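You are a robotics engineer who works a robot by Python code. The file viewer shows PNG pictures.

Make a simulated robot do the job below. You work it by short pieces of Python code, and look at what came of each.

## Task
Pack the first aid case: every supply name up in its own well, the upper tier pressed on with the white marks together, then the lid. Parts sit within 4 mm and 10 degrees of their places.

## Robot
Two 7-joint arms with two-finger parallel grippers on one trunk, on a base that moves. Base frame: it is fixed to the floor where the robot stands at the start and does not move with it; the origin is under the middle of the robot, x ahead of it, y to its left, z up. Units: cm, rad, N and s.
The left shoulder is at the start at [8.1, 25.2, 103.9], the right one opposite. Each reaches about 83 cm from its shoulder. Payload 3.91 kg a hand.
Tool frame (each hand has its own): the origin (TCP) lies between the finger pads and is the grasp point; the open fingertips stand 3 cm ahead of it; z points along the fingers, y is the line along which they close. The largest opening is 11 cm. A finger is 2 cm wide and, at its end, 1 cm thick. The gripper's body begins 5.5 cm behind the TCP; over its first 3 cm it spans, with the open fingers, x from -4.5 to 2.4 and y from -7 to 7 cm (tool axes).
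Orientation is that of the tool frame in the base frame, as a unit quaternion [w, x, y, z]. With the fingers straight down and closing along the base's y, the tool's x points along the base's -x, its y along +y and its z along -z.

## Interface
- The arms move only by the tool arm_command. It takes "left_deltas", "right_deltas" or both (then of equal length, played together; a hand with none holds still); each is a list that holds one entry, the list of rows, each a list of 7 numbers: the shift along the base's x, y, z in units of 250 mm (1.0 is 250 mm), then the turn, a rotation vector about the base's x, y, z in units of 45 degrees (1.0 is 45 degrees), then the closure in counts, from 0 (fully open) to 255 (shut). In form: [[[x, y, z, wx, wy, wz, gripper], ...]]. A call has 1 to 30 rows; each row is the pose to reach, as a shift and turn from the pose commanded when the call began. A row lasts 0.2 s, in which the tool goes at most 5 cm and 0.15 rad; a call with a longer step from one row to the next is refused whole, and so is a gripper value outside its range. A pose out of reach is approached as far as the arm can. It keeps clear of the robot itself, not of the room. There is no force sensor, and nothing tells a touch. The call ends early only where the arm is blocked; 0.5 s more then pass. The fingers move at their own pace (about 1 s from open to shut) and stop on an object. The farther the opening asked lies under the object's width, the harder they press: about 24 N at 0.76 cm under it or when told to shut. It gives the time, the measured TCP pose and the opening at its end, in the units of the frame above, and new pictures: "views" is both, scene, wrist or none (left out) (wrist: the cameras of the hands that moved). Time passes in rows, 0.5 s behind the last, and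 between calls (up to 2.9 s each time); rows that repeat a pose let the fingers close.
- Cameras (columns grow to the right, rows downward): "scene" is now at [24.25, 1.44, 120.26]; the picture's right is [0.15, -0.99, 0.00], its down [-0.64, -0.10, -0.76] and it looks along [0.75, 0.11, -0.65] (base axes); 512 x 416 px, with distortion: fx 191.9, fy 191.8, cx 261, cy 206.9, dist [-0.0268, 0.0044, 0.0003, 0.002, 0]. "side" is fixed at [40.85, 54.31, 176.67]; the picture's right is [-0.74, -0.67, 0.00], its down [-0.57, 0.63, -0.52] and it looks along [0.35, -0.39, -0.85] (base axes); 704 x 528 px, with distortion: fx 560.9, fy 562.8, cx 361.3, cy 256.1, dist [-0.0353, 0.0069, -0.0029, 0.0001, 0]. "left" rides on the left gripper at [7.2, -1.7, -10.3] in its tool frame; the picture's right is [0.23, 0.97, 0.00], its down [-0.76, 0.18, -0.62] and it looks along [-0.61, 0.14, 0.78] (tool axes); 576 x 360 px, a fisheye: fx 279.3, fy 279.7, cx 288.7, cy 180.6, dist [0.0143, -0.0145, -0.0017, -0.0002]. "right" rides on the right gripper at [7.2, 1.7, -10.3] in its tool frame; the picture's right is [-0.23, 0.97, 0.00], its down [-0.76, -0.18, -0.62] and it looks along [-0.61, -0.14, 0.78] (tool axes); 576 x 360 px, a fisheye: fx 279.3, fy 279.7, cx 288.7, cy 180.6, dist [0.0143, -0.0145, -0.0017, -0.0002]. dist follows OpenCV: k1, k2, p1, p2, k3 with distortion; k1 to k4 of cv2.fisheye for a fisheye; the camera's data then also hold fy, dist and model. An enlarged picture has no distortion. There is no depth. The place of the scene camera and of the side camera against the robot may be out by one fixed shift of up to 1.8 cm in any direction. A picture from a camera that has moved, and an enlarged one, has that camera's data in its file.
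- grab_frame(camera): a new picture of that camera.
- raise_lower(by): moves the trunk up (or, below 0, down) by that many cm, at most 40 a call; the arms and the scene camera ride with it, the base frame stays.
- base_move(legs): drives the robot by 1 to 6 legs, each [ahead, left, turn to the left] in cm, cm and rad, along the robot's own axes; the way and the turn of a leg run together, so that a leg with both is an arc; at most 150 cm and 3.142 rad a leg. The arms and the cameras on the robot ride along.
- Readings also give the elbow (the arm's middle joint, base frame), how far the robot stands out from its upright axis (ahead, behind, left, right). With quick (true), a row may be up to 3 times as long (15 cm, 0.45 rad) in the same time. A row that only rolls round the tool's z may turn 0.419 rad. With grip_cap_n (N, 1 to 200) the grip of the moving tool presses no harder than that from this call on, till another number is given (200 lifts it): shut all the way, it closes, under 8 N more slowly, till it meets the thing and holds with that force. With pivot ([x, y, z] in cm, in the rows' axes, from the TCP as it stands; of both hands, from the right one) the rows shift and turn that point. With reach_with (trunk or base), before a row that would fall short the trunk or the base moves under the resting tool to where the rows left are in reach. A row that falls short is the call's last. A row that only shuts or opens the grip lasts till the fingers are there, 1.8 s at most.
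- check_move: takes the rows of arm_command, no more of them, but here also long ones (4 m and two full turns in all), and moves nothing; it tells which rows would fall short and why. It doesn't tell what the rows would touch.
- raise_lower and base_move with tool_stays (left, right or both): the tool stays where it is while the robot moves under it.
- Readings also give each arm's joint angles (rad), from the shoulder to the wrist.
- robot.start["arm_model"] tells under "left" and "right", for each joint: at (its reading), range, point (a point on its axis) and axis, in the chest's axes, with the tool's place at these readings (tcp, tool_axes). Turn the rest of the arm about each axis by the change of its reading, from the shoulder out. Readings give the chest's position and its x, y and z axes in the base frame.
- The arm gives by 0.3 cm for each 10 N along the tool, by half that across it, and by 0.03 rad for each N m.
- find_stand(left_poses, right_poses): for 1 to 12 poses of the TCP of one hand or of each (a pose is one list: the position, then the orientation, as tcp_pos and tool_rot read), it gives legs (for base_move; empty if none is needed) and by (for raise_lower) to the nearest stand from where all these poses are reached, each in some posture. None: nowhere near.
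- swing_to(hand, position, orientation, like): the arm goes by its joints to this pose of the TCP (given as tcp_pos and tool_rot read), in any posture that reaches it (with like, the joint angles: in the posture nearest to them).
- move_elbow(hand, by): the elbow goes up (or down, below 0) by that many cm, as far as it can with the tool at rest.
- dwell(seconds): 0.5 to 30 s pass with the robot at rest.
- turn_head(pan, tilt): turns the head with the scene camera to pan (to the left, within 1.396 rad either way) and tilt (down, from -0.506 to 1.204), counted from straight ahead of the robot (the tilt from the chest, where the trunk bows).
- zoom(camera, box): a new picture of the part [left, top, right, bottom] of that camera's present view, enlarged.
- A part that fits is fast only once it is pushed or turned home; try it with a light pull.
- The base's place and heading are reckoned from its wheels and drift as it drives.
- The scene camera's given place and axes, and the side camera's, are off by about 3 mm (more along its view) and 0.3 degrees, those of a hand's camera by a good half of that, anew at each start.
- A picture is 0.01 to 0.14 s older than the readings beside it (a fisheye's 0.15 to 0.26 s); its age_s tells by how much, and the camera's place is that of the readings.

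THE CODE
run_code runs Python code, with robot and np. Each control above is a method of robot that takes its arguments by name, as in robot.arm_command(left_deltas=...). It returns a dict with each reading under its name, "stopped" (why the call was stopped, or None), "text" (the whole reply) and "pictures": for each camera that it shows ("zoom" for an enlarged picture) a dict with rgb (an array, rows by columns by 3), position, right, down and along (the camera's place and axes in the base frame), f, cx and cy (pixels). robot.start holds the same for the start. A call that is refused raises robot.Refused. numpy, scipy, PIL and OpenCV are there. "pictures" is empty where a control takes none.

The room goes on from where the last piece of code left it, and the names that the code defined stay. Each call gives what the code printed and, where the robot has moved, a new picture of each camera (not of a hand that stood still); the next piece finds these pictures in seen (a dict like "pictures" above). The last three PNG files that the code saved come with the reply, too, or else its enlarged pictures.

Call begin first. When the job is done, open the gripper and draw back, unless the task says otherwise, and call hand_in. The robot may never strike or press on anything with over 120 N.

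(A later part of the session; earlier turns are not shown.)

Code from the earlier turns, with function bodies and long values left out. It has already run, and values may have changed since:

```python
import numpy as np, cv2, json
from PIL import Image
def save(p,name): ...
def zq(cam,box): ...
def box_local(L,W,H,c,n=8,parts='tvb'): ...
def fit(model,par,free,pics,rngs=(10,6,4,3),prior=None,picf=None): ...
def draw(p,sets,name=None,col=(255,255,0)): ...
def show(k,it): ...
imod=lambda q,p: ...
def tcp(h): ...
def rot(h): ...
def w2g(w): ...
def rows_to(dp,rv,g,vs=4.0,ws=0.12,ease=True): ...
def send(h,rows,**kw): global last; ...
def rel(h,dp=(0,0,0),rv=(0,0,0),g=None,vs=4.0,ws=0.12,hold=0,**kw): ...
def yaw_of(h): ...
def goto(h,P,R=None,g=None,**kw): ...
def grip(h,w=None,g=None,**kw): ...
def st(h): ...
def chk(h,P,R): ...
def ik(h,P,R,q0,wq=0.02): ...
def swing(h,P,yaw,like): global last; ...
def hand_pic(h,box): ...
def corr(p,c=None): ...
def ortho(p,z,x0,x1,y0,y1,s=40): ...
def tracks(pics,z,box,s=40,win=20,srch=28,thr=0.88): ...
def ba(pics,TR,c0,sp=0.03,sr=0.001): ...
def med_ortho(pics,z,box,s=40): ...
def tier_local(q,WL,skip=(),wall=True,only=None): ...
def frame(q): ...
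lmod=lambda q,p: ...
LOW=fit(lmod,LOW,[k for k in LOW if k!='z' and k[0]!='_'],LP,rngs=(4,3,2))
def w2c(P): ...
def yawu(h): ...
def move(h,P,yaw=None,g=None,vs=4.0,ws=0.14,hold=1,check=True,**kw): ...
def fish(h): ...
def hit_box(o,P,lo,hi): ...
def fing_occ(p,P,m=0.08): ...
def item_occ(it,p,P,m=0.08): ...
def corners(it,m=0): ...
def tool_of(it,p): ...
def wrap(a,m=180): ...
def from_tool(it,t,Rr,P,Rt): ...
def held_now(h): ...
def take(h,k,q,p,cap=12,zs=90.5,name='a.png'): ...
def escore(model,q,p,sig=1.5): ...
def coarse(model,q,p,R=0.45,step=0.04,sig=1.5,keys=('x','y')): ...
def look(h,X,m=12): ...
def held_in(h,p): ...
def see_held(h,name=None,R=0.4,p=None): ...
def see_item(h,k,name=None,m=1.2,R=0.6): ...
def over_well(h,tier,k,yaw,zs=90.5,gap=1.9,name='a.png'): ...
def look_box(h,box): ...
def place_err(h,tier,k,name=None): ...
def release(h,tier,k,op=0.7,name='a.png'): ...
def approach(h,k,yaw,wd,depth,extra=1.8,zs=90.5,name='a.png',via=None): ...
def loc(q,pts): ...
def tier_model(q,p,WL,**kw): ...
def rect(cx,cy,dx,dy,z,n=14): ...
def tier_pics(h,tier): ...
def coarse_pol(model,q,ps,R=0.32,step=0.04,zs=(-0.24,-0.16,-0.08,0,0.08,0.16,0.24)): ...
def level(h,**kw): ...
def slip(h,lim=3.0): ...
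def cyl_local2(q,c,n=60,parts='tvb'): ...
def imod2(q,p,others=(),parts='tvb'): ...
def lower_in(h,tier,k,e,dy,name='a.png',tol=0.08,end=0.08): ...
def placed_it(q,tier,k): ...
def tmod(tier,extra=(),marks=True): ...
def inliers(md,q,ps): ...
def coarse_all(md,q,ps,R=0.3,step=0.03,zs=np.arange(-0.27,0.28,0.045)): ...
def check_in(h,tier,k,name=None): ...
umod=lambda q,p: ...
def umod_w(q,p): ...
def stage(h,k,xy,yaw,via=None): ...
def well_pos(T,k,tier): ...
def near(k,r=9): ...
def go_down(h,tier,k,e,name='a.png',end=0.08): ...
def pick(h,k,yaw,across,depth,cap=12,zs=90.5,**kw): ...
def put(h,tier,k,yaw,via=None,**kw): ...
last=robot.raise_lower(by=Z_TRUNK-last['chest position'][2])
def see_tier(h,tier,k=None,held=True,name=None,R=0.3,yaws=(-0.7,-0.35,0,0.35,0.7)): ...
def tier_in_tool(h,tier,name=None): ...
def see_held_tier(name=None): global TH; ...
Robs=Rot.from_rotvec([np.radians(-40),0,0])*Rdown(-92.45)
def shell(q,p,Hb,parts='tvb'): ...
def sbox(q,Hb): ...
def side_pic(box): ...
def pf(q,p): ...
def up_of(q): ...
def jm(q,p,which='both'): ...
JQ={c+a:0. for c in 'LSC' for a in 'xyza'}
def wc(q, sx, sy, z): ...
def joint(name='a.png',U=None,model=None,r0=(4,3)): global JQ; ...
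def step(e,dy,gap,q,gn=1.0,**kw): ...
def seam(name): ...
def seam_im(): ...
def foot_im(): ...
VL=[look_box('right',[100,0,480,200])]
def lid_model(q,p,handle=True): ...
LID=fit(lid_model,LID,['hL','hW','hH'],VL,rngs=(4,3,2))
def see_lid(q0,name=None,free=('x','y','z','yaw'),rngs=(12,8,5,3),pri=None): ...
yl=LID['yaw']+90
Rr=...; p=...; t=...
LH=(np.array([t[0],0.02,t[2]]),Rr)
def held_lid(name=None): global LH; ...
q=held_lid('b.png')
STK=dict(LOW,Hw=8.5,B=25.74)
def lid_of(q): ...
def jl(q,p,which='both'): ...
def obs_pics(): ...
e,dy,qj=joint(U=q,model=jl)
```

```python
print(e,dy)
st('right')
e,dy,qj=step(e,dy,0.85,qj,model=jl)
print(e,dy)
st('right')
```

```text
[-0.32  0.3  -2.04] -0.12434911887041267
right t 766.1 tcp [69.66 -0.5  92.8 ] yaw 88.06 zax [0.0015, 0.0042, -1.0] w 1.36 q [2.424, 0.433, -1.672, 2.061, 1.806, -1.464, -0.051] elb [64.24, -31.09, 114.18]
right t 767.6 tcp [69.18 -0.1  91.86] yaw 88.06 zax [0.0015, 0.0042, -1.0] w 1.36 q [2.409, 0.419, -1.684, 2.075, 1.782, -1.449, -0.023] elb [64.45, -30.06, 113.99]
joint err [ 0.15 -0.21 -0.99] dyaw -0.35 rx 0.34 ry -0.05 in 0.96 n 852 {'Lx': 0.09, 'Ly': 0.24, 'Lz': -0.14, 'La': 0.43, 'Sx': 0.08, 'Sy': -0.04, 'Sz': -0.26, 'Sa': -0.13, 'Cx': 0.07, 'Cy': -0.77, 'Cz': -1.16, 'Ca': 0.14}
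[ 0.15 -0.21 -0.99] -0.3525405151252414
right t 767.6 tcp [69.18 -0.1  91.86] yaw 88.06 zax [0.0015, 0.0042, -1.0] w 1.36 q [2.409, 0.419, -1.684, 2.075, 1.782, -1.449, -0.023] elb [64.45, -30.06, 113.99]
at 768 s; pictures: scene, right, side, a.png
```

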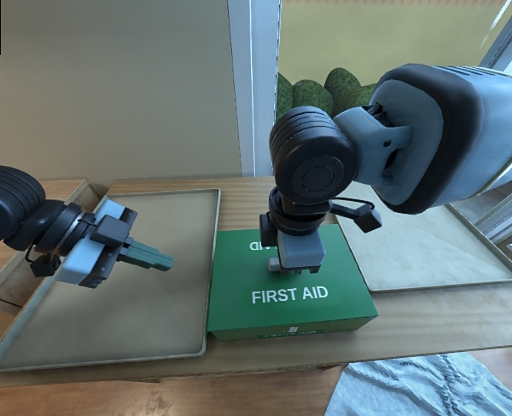

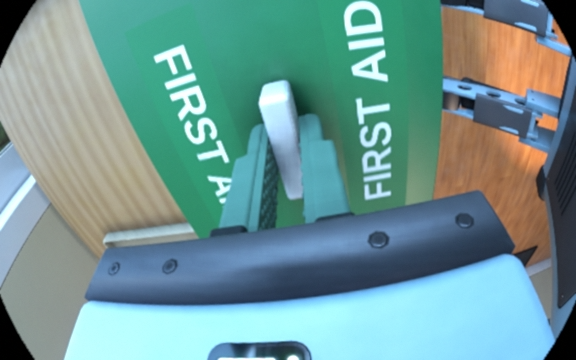

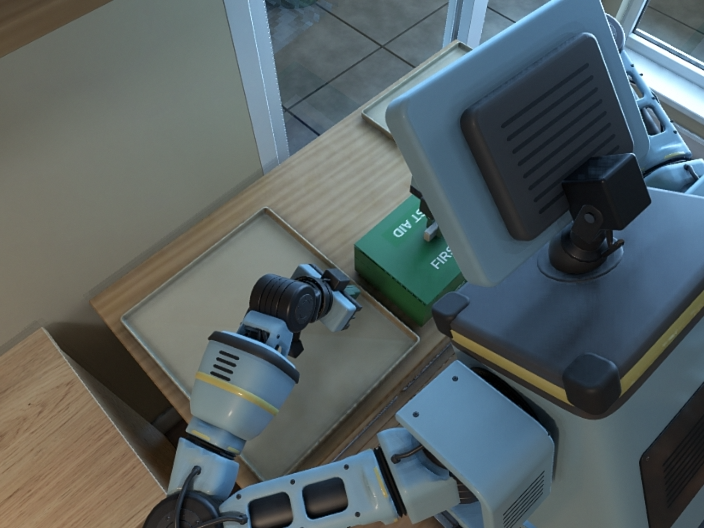

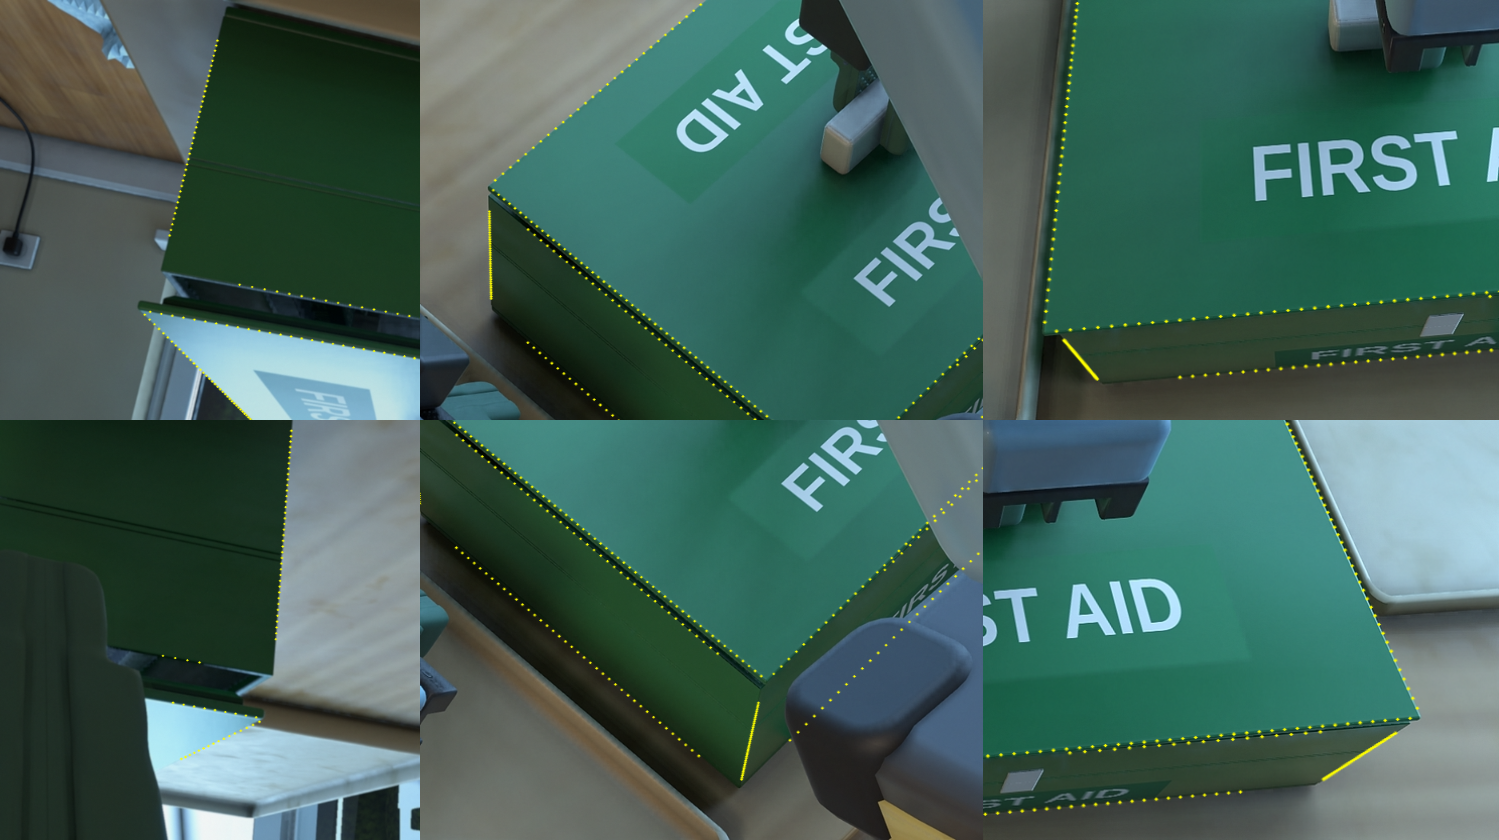

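```python
e,dy,qj=step(e,dy*0.7,0.75,qj,gn=0.8,model=jl)
print(e,dy)
```

```text
right t 768.5 tcp [69.38 -0.24 91.77] yaw 87.41 zax [0.0057, 0.0027, -1.0] w 1.36 q [2.405, 0.424, -1.688, 2.073, 1.778, -1.449, -0.021] elb [64.29, -30.51, 113.8]
joint err [ 0.02 -0.09 -0.82] dyaw 0.18 rx -0.24 ry -0.87 in 0.94 n 868 {'Lx': 0.2, 'Ly': 0.22, 'Lz': -0.17, 'La': 1.11, 'Sx': 0.05, 'Sy': -0.05, 'Sz': -0.28, 'Sa': -0.25, 'Cx': 0.07, 'Cy': -0.75, 'Cz': -1.21, 'Ca': 0.13}
[ 0.02 -0.09 -0.82] 0.176649649891786
at 769 s; pictures: scene, side, a.png
```

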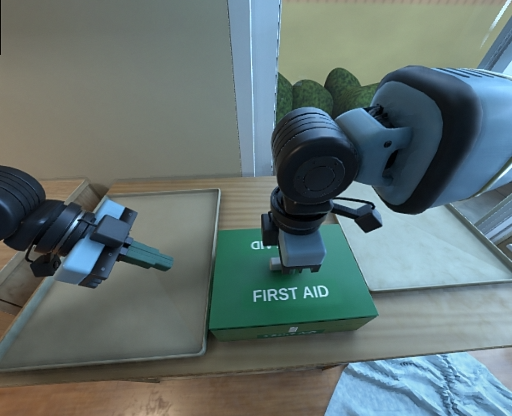

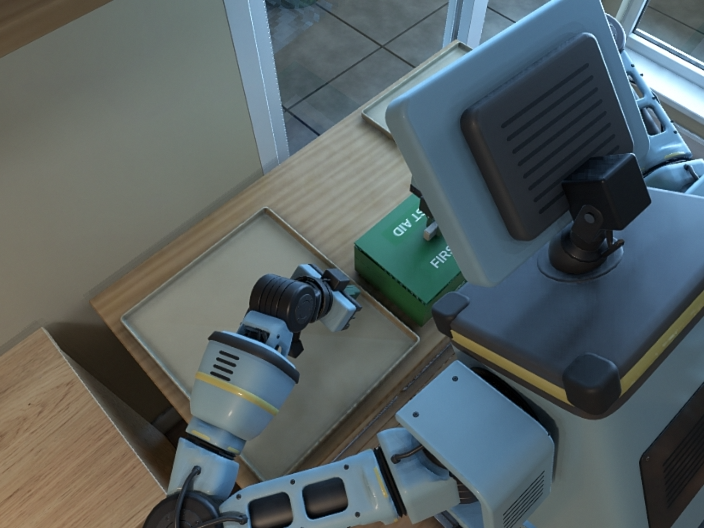

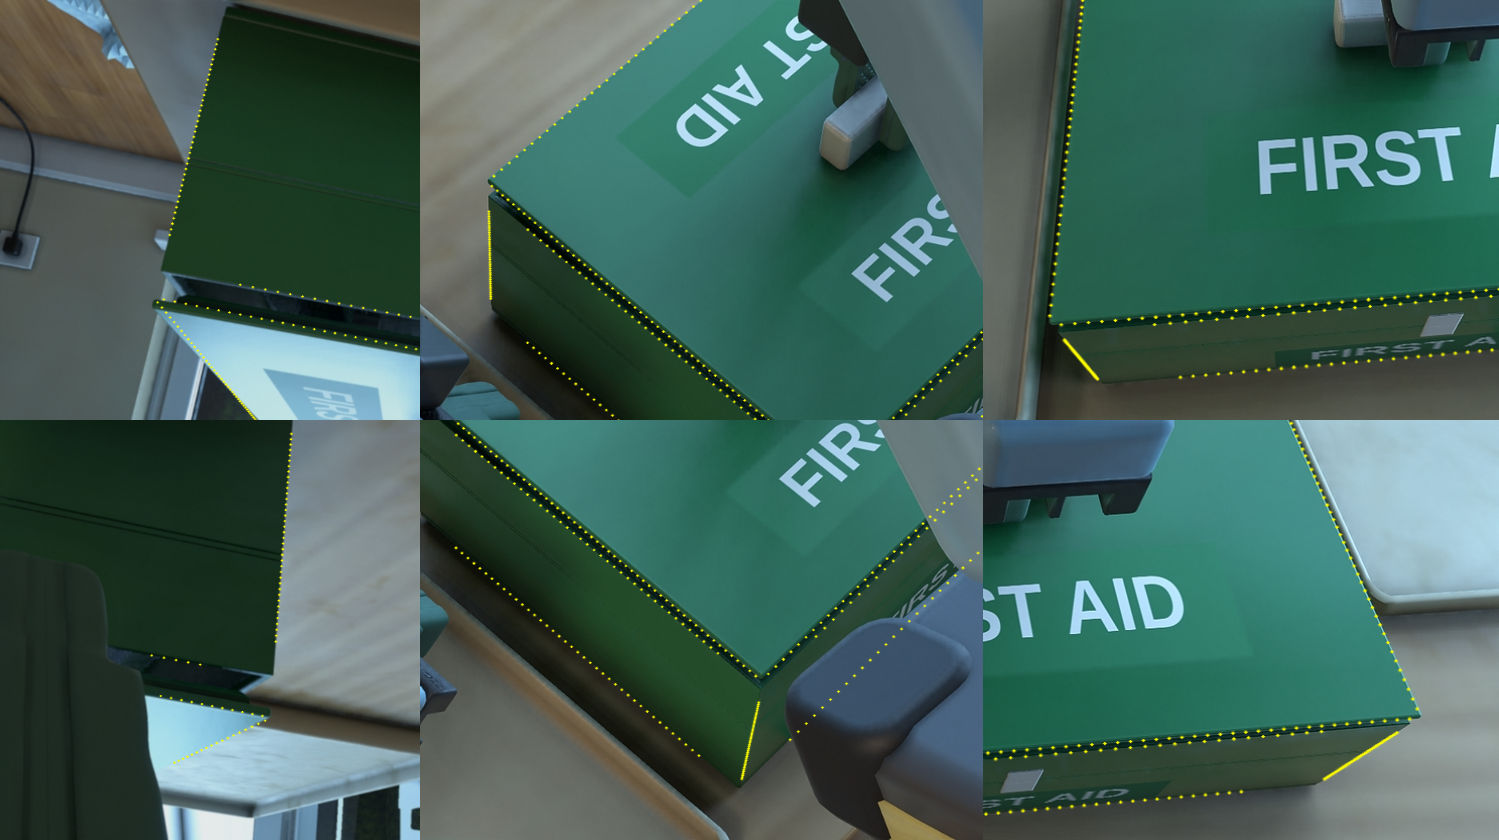

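```python
import inspect
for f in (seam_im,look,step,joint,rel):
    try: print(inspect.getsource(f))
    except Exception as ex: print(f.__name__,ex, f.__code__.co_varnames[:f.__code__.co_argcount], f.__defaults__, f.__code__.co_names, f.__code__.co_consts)
e,dy,qj=joint(U=qj,model=jl)
```

```text
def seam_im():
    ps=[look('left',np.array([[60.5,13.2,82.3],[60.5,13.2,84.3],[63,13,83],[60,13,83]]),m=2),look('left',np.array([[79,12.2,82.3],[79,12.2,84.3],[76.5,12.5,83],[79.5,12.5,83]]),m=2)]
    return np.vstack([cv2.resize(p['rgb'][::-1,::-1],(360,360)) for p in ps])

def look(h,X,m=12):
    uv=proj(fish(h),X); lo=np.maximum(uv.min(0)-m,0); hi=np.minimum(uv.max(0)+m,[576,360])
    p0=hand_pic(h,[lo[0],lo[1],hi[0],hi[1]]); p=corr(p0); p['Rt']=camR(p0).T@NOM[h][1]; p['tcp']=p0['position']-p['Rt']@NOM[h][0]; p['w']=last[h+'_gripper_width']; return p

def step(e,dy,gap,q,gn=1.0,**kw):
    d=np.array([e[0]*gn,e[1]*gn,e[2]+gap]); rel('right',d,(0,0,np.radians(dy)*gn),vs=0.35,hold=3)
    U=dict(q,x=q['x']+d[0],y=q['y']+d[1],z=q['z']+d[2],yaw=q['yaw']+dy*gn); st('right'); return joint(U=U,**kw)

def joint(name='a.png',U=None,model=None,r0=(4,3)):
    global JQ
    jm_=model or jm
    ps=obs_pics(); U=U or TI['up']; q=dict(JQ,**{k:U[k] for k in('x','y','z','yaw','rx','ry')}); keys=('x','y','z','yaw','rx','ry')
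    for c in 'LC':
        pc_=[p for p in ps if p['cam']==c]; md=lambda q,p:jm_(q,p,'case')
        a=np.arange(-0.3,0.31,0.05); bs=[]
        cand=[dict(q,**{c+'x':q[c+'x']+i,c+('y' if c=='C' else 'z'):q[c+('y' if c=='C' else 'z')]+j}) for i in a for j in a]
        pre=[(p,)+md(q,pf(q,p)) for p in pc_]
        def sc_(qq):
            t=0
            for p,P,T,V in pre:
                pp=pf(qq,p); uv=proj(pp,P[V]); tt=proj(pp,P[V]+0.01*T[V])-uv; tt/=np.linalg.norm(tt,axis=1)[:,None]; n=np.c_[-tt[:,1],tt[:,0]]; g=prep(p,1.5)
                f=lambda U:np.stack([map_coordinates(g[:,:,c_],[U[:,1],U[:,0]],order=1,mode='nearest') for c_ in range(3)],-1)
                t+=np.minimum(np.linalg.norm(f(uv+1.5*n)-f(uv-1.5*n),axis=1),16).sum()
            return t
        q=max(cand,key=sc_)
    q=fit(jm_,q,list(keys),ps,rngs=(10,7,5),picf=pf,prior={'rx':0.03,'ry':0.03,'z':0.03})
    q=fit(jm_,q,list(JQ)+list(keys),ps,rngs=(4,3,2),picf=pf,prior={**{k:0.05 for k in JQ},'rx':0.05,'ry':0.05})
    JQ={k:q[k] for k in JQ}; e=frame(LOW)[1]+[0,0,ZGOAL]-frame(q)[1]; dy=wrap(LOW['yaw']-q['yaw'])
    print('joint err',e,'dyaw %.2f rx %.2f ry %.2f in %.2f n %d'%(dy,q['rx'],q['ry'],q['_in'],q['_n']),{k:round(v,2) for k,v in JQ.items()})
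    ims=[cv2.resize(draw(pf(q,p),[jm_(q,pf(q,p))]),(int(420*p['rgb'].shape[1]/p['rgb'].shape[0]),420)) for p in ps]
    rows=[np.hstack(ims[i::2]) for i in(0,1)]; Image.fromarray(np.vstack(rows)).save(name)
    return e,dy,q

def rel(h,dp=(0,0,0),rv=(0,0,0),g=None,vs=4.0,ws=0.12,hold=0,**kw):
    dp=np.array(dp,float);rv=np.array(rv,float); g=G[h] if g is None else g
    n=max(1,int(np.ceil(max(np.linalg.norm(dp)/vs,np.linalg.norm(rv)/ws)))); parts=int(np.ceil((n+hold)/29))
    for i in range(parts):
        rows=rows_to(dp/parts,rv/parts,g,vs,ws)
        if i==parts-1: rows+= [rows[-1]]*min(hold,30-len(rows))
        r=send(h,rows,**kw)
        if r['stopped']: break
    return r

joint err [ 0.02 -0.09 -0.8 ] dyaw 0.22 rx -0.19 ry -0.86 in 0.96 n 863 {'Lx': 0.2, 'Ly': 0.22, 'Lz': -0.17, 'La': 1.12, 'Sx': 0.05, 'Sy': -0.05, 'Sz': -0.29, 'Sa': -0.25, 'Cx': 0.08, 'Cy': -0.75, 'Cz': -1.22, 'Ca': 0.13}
at 769 s; pictures: a.png
```

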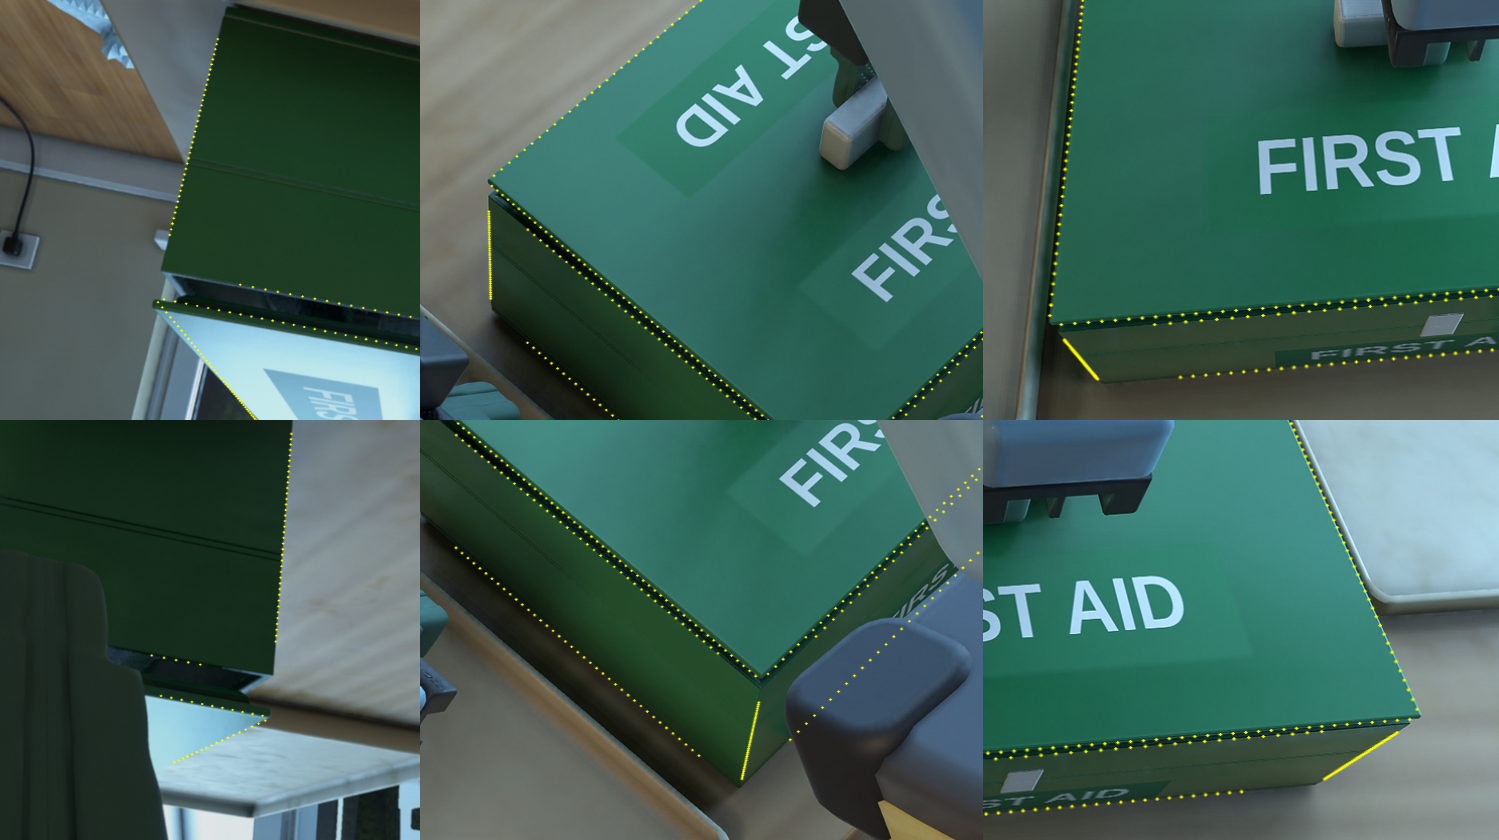

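```python
def seam2(z0=86.0,z1=88.6,sz=480):
    ps=[look('left',np.array([[60.5,13.2,z0],[60.5,13.2,z1],[63,13,(z0+z1)/2],[60,13,(z0+z1)/2]]),m=3),look('left',np.array([[79,12.2,z0],[79,12.2,z1],[76.5,12.5,(z0+z1)/2],[79.5,12.5,(z0+z1)/2]]),m=3)]
    return np.hstack([cv2.resize(p['rgb'][::-1,::-1],(int(sz*p['rgb'].shape[1]/p['rgb'].shape[0]),sz)) for p in ps])
def br(im,g=0.6): return (255*(im/255.)**g).astype(np.uint8)
Image.fromarray(br(seam2())).save('s.png')
```

```text
at 769 s; pictures: s.png
```

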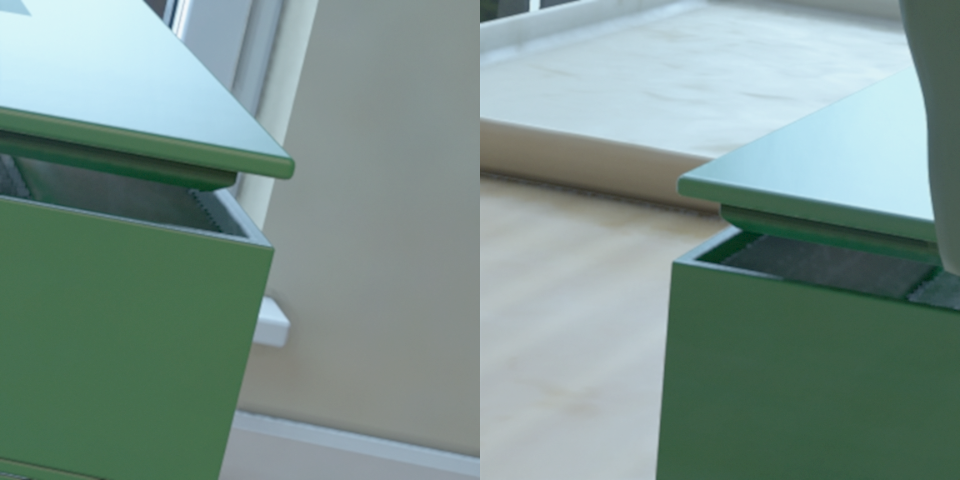

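```python
r=rel('right',(0.0,-0.05,-0.8),vs=0.2,hold=3); print(r['stopped']); st('right')
Image.fromarray(br(seam2())).save('s.png')
qj['z']-=0.8; qj['y']-=0.05
e,dy,qj=joint(U=qj,model=jl)
```

```text
None
right t 770.2 tcp [69.29 -0.23 90.95] yaw 87.57 zax [0.0029, 0.0028, -1.0] w 1.36 q [2.391, 0.422, -1.696, 2.079, 1.761, -1.44, -0.017] elb [64.47, -30.5, 113.19]
joint err [ 0.   -0.07 -0.03] dyaw -0.02 rx 0.70 ry 0.11 in 0.98 n 934 {'Lx': 0.13, 'Ly': 0.24, 'Lz': -0.14, 'La': 0.64, 'Sx': 0.09, 'Sy': -0.02, 'Sz': -0.32, 'Sa': -0.07, 'Cx': 0.09, 'Cy': -0.74, 'Cz': -1.31, 'Ca': 0.05}
at 770 s; pictures: scene, right, side, s.png, a.png
```

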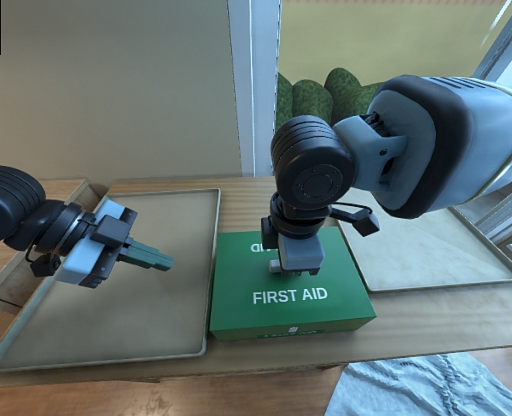

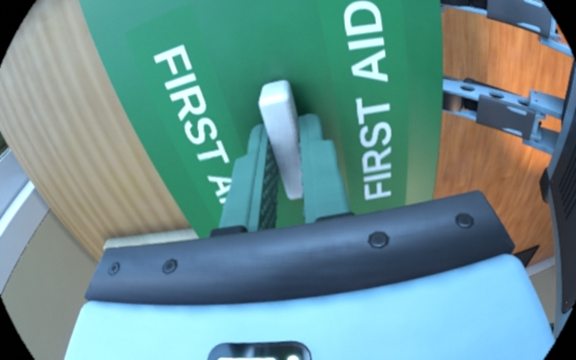

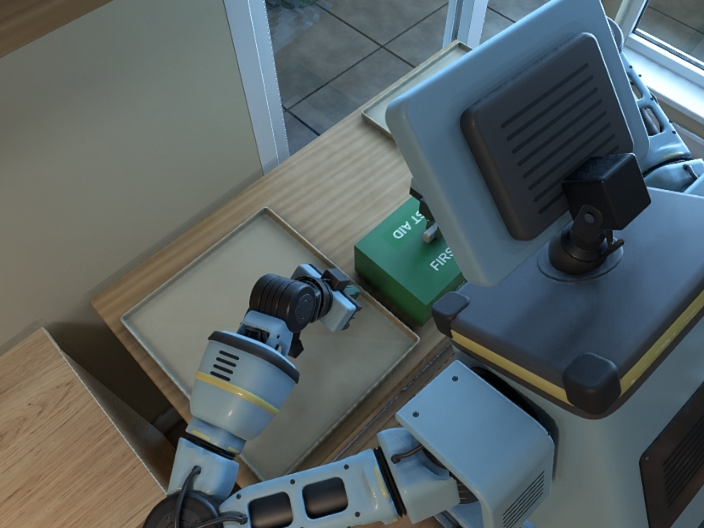

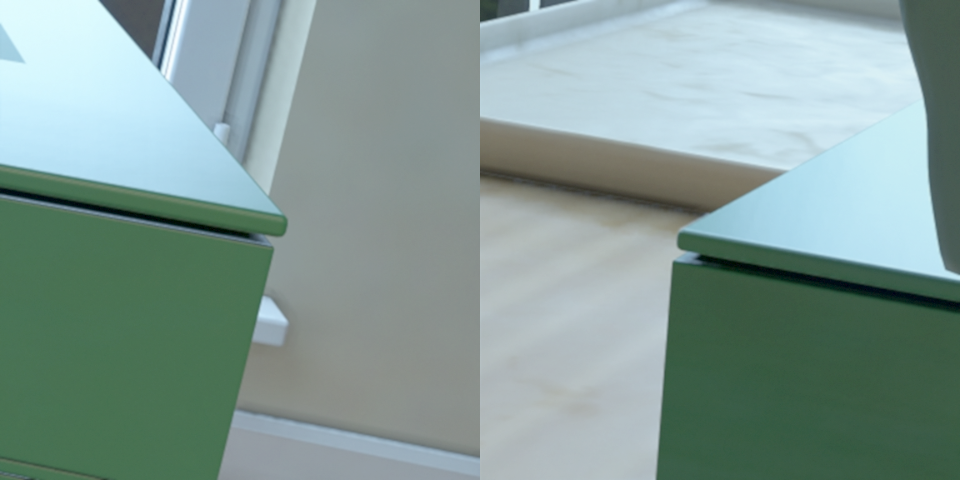

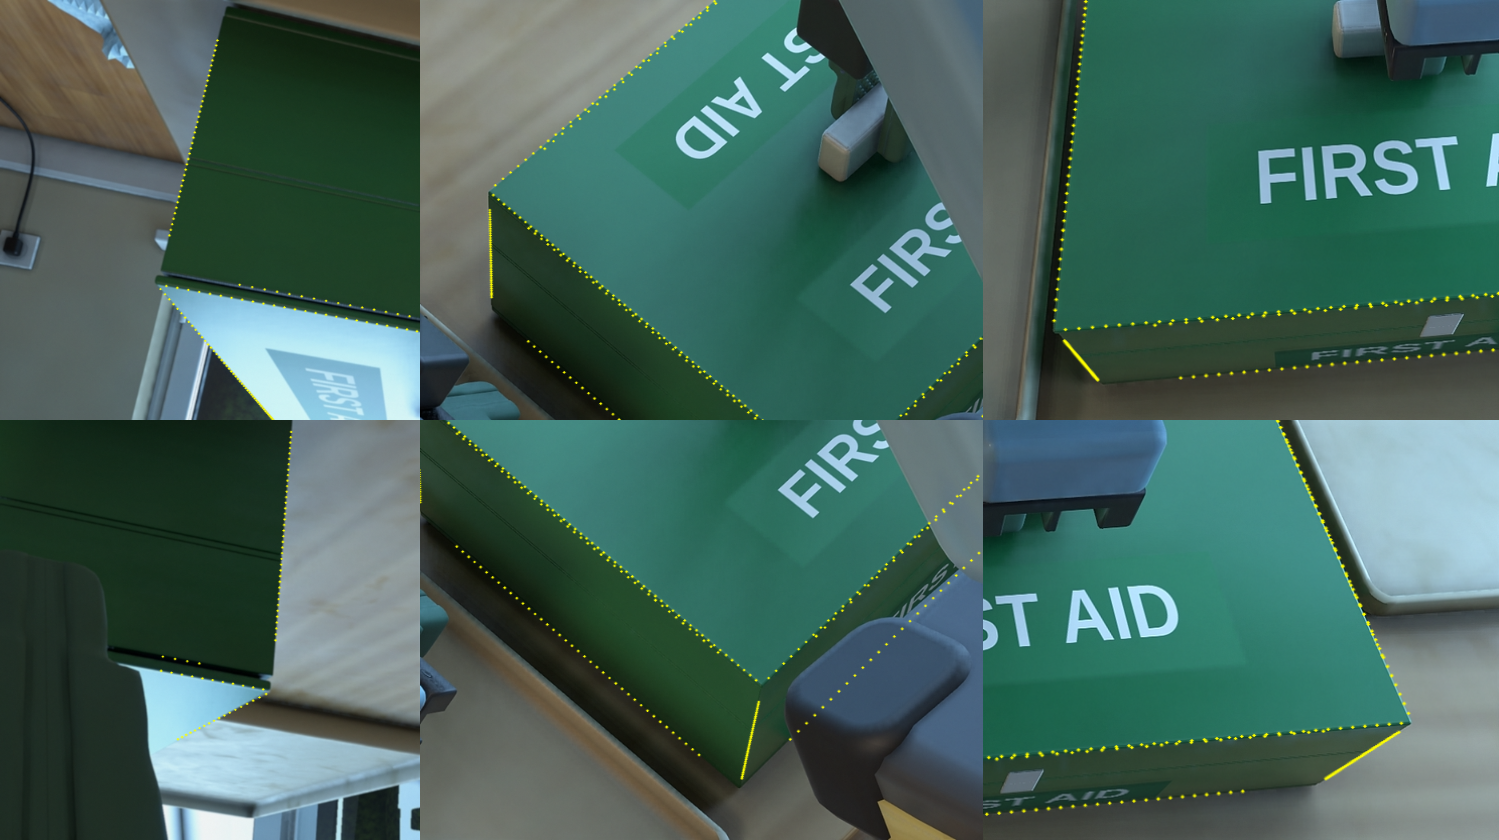

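```python
OFF=0; ims=[]
for k,dx in enumerate((0.06,0,0)):
    r=rel('right',(dx,-0.02 if k==0 else 0,-0.3),vs=0.15,hold=3); OFF-=0.3; print(OFF,r['stopped']); st('right')
    ims.append(br(seam2(86.3,87.8,360)))
    if r['stopped']: break
Image.fromarray(np.vstack(ims)).save('s.png')
```

```text
-0.3 None
right t 771.5 tcp [69.29 -0.23 90.93] yaw 87.57 zax [0.0029, 0.0028, -1.0] w 1.36 q [2.389, 0.422, -1.696, 2.075, 1.761, -1.44, -0.021] elb [64.32, -30.62, 113.06]
-0.6 None
right t 772.6 tcp [69.28 -0.25 90.81] yaw 87.57 zax [0.0043, 0.0013, -1.0] w 1.36 q [2.389, 0.422, -1.696, 2.075, 1.756, -1.443, -0.017] elb [64.32, -30.62, 113.06]
-0.8999999999999999 None
right t 773.7 tcp [69.28 -0.25 90.81] yaw 87.57 zax [0.0057, -0.0001, -1.0] w 1.36 q [2.388, 0.422, -1.696, 2.075, 1.756, -1.443, -0.019] elb [64.34, -30.74, 113.12]
at 774 s; pictures: scene, side, s.png
```

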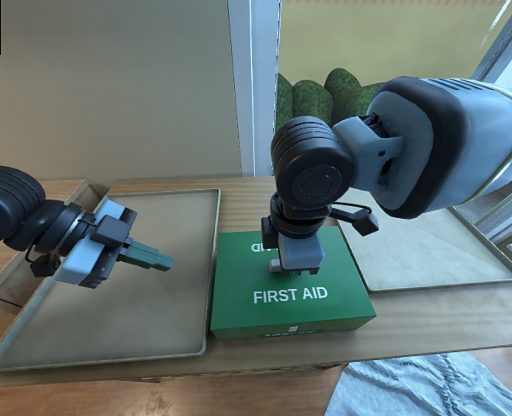

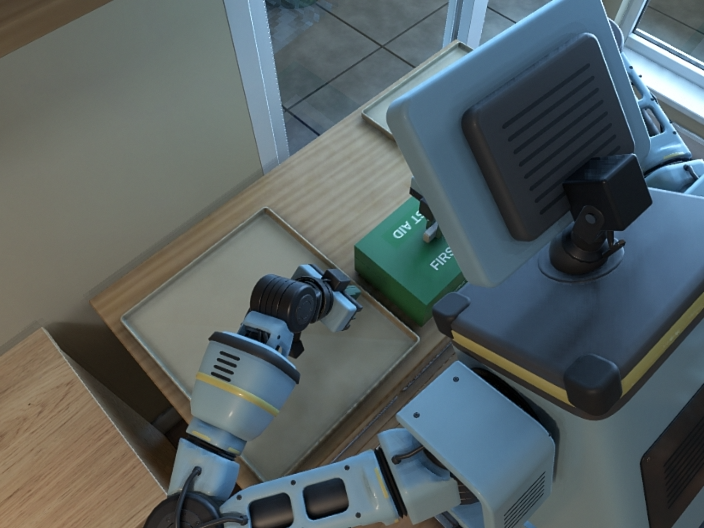

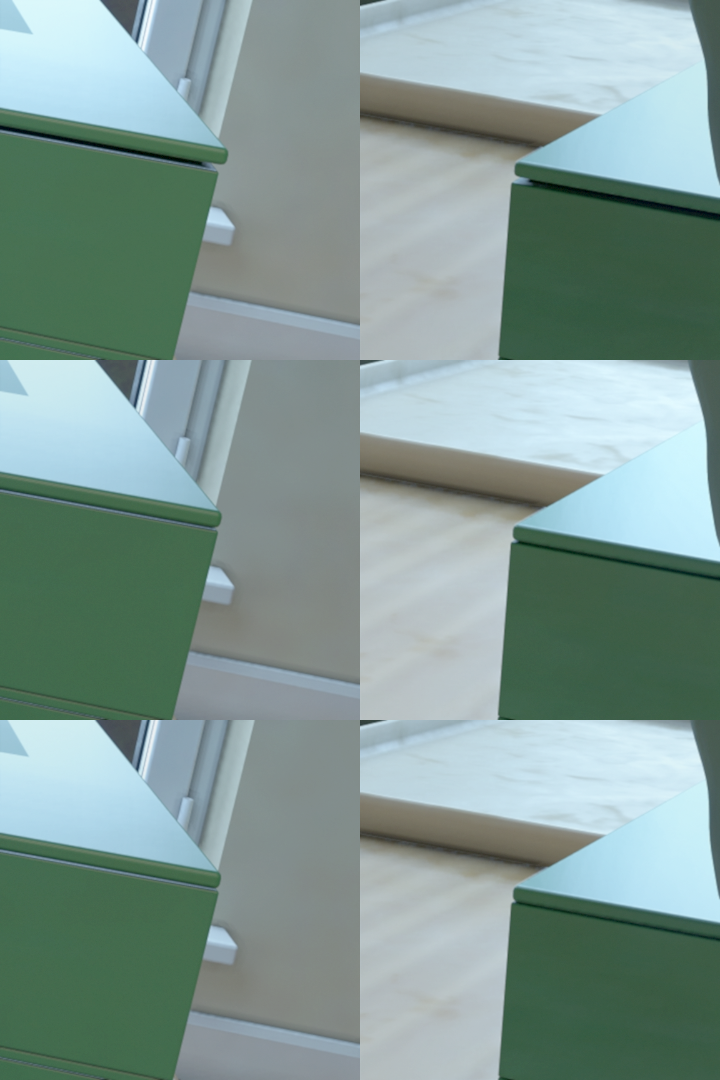

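```python
def corner_zoom():
    out=[]
    for c in ([60.4,13.2],[79,12.2]):
        for z in (86.9,83.0):
            X=np.array([[c[0]-0.9,c[1],z-0.9],[c[0]+0.9,c[1],z+0.9],[c[0]-0.9,c[1],z+0.9],[c[0]+0.9,c[1],z-0.9]])
            p=look('left',X,m=2); out.append(cv2.resize(p['rgb'][::-1,::-1],(380,380),interpolation=cv2.INTER_CUBIC))
    return br(np.hstack(out))
Image.fromarray(corner_zoom()).save('s.png')
p=zq('scene',[200,290,390,350]); Image.fromarray(br(p['rgb'],0.7)).save('t.png')
p=zq('scene',[335,295,385,340]); Image.fromarray(br(p['rgb'],0.7)).save('u.png')
```

```text
at 774 s; pictures: s.png, t.png, u.png
```

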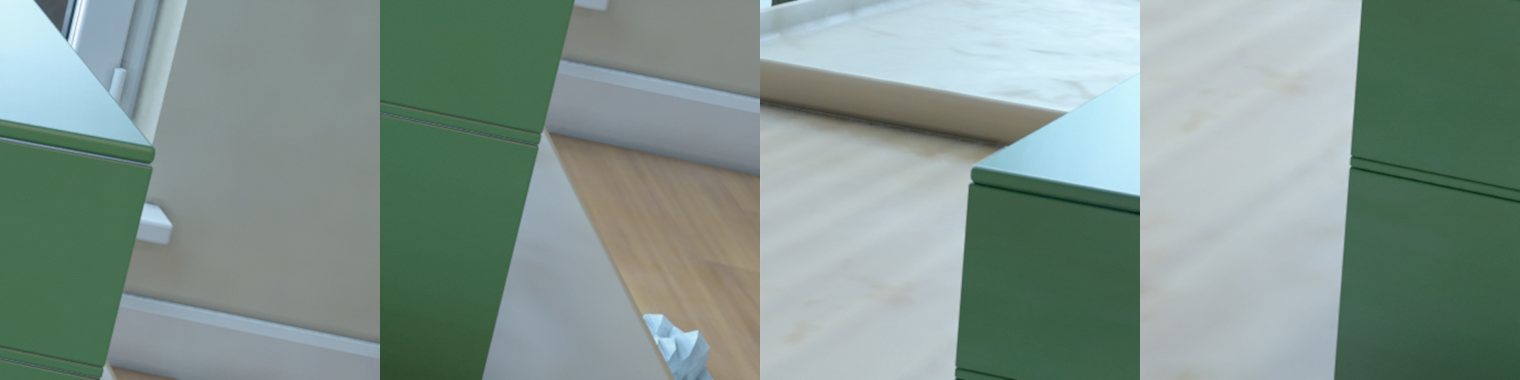

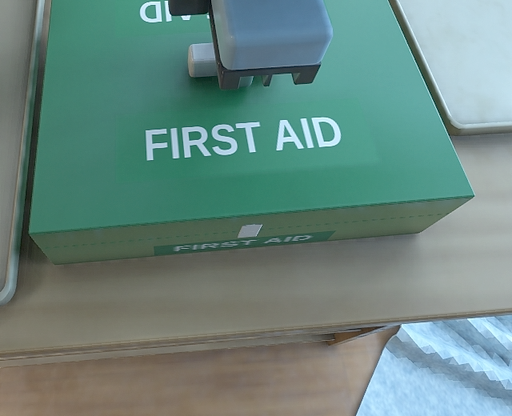

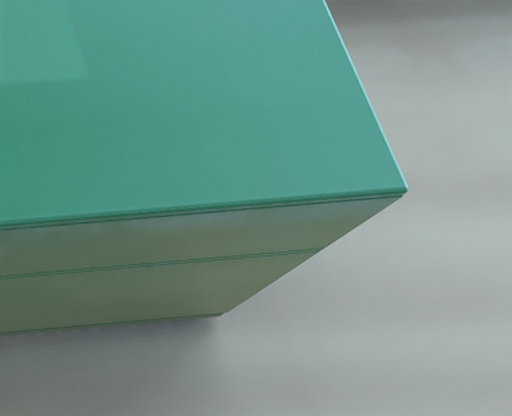

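```python
ims=[corner_zoom()]
r=rel('right',(0,0,-0.3),vs=0.15,hold=3); OFF-=0.3; print(OFF,r['stopped']); st('right'); ims.append(corner_zoom())
r=rel('right',(0,0,1.05),vs=0.2,hold=3); OFF+=1.05; print(OFF,r['stopped']); st('right'); ims.append(corner_zoom())
Image.fromarray(np.vstack(ims)).save('s.png')
```

```text
-1.2 None
right t 774.8 tcp [69.39 -0.15 90.6 ] yaw 87.49 zax [0.0072, 0.0041, -1.0] w 1.36 q [2.384, 0.422, -1.698, 2.077, 1.751, -1.44, -0.016] elb [64.61, -30.5, 112.66]
-0.1499999999999999 None
right t 776.7 tcp [69.4  -0.15 90.6 ] yaw 87.57 zax [0.0043, 0.0013, -1.0] w 1.36 q [2.382, 0.422, -1.695, 2.077, 1.752, -1.443, -0.016] elb [64.61, -30.5, 112.66]
at 777 s; pictures: scene, side, s.png
```

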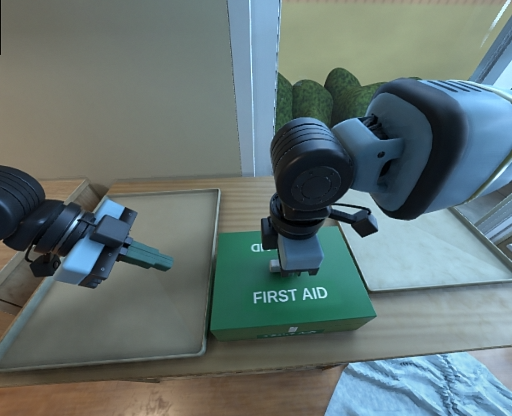

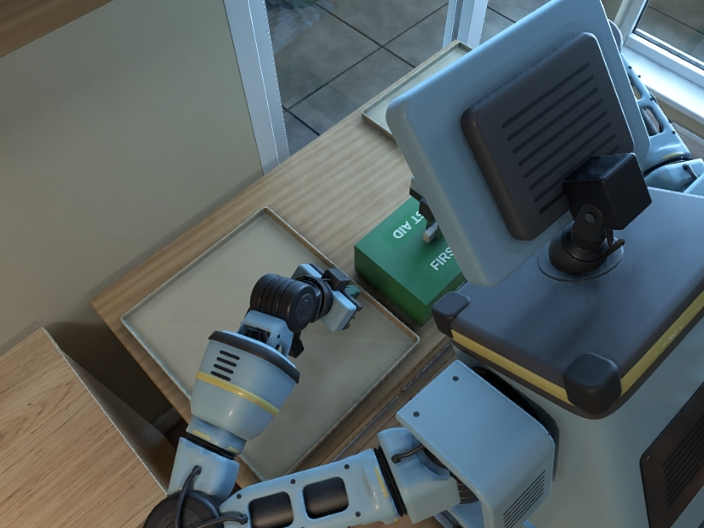

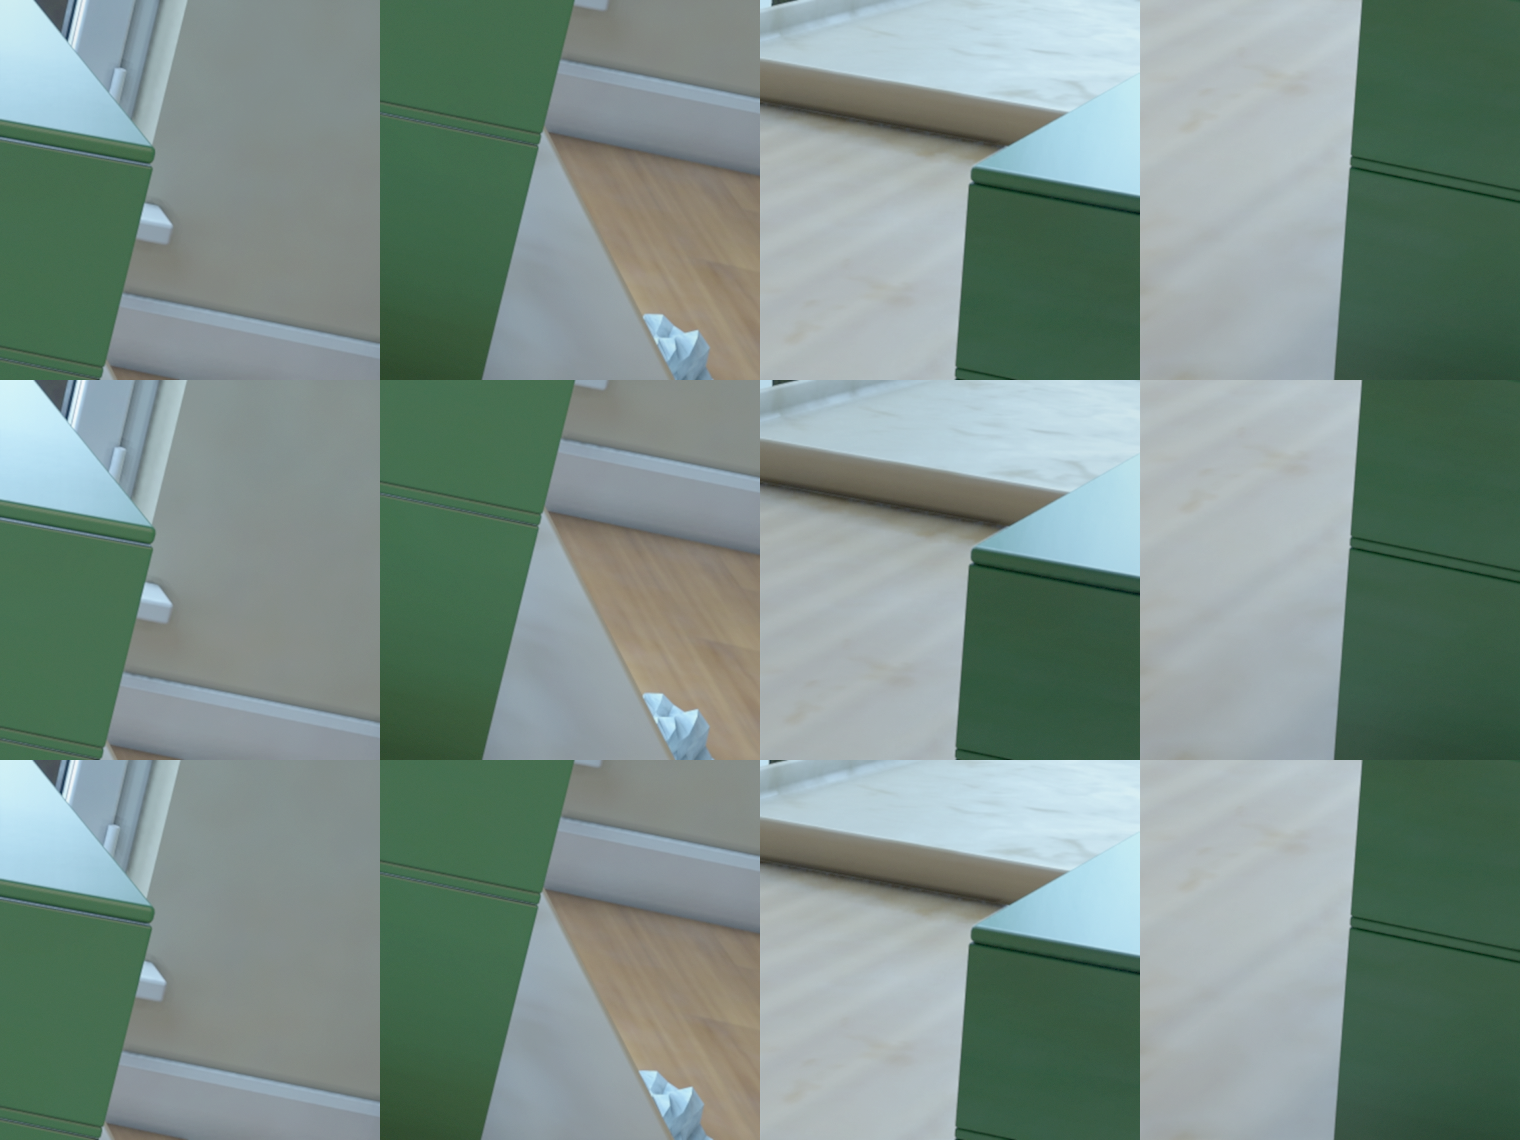

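```python
ims=[]
r=rel('right',(0,0,0.12),vs=0.1,hold=3); OFF+=0.12; print(OFF,r['stopped']); st('right'); ims.append(corner_zoom())
p=zq('scene',[335,295,385,340]); a=br(p['rgb'],0.7)
r=rel('right',(0,0,-0.87),vs=0.15,hold=3); OFF-=0.87; print(OFF,r['stopped']); st('right'); ims.append(corner_zoom())
p=zq('scene',[335,295,385,340]); b=br(p['rgb'],0.7)
Image.fromarray(np.vstack(ims)).save('s.png'); Image.fromarray(np.hstack([a,b])).save('t.png')
```

```text
-0.029999999999999916 None
right t 777.8 tcp [69.4  -0.15 90.6 ] yaw 87.57 zax [0.0014, 0.0014, -1.0] w 1.36 q [2.382, 0.422, -1.695, 2.077, 1.752, -1.443, -0.016] elb [64.61, -30.5, 112.66]
-0.8999999999999999 None
right t 779.7 tcp [69.4  -0.15 90.6 ] yaw 87.57 zax [0.0043, 0.0013, -1.0] w 1.36 q [2.379, 0.424, -1.693, 2.075, 1.751, -1.445, -0.017] elb [64.47, -30.42, 113.0]
at 780 s; pictures: scene, side, s.png, t.png
```

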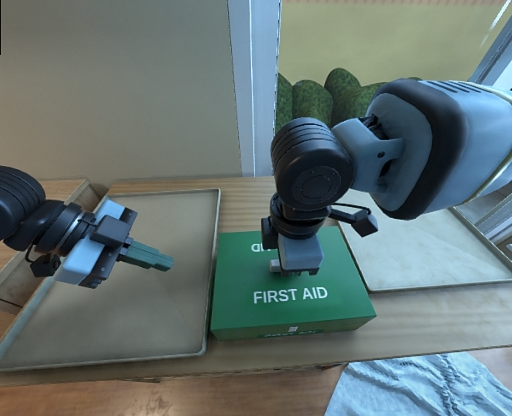

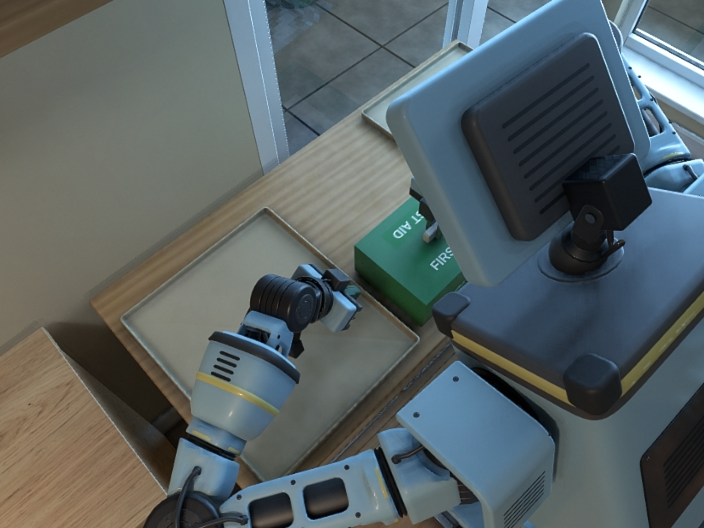

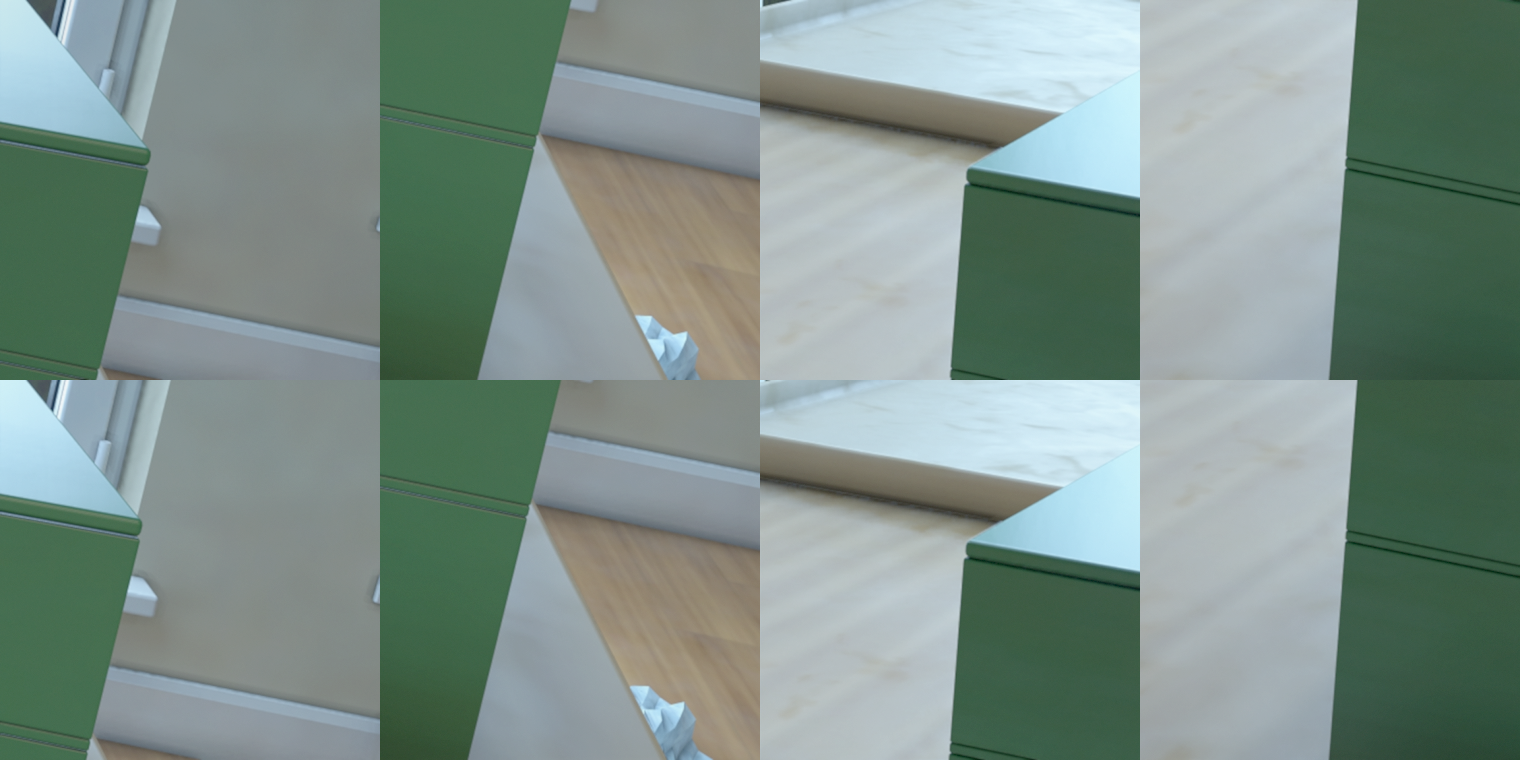

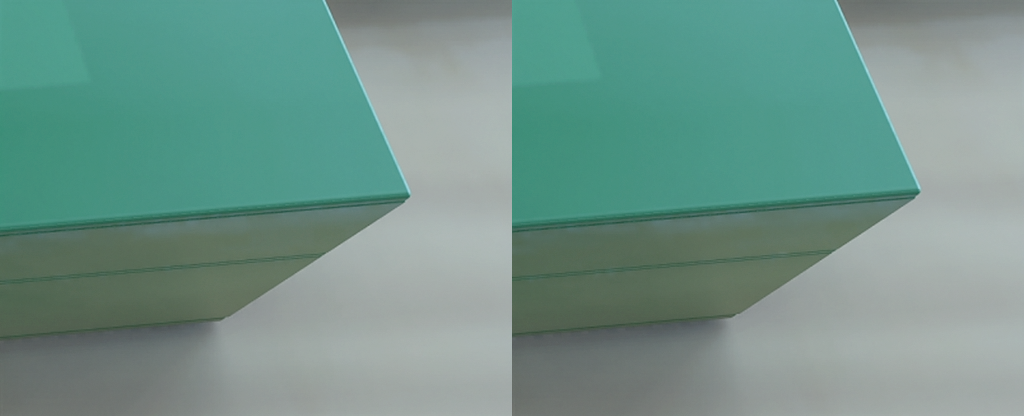

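```python
r=rel('right',(0,0,0.45),vs=0.15,hold=2); OFF+=0.45; print(OFF,r['stopped']); st('right')
grip('right',4.5); st('right')
r=rel('right',(0,0,7),vs=1.5,hold=1); print(r['stopped']); st('right')
Image.fromarray(corner_zoom()).save('s.png')
```

```text
-0.4499999999999999 None
right t 780.8 tcp [69.4  -0.15 90.6 ] yaw 87.57 zax [0.0043, 0.0013, -1.0] w 1.36 q [2.379, 0.424, -1.693, 2.077, 1.751, -1.445, -0.016] elb [64.72, -30.56, 113.0]
right t 781.6 tcp [69.38 -0.16 90.48] yaw 87.65 zax [0.0043, 0.0013, -1.0] w 4.42 q [2.375, 0.422, -1.696, 2.077, 1.745, -1.442, -0.016] elb [64.45, -30.43, 112.81]
None
right t 783.3 tcp [69.36 -0.2  97.39] yaw 87.57 zax [0.0043, 0.0013, -1.0] w 4.44 q [2.499, 0.426, -1.606, 2.026, 1.913, -1.529, -0.056] elb [63.61, -30.6, 116.82]
at 783 s; pictures: scene, right, side, s.png
```

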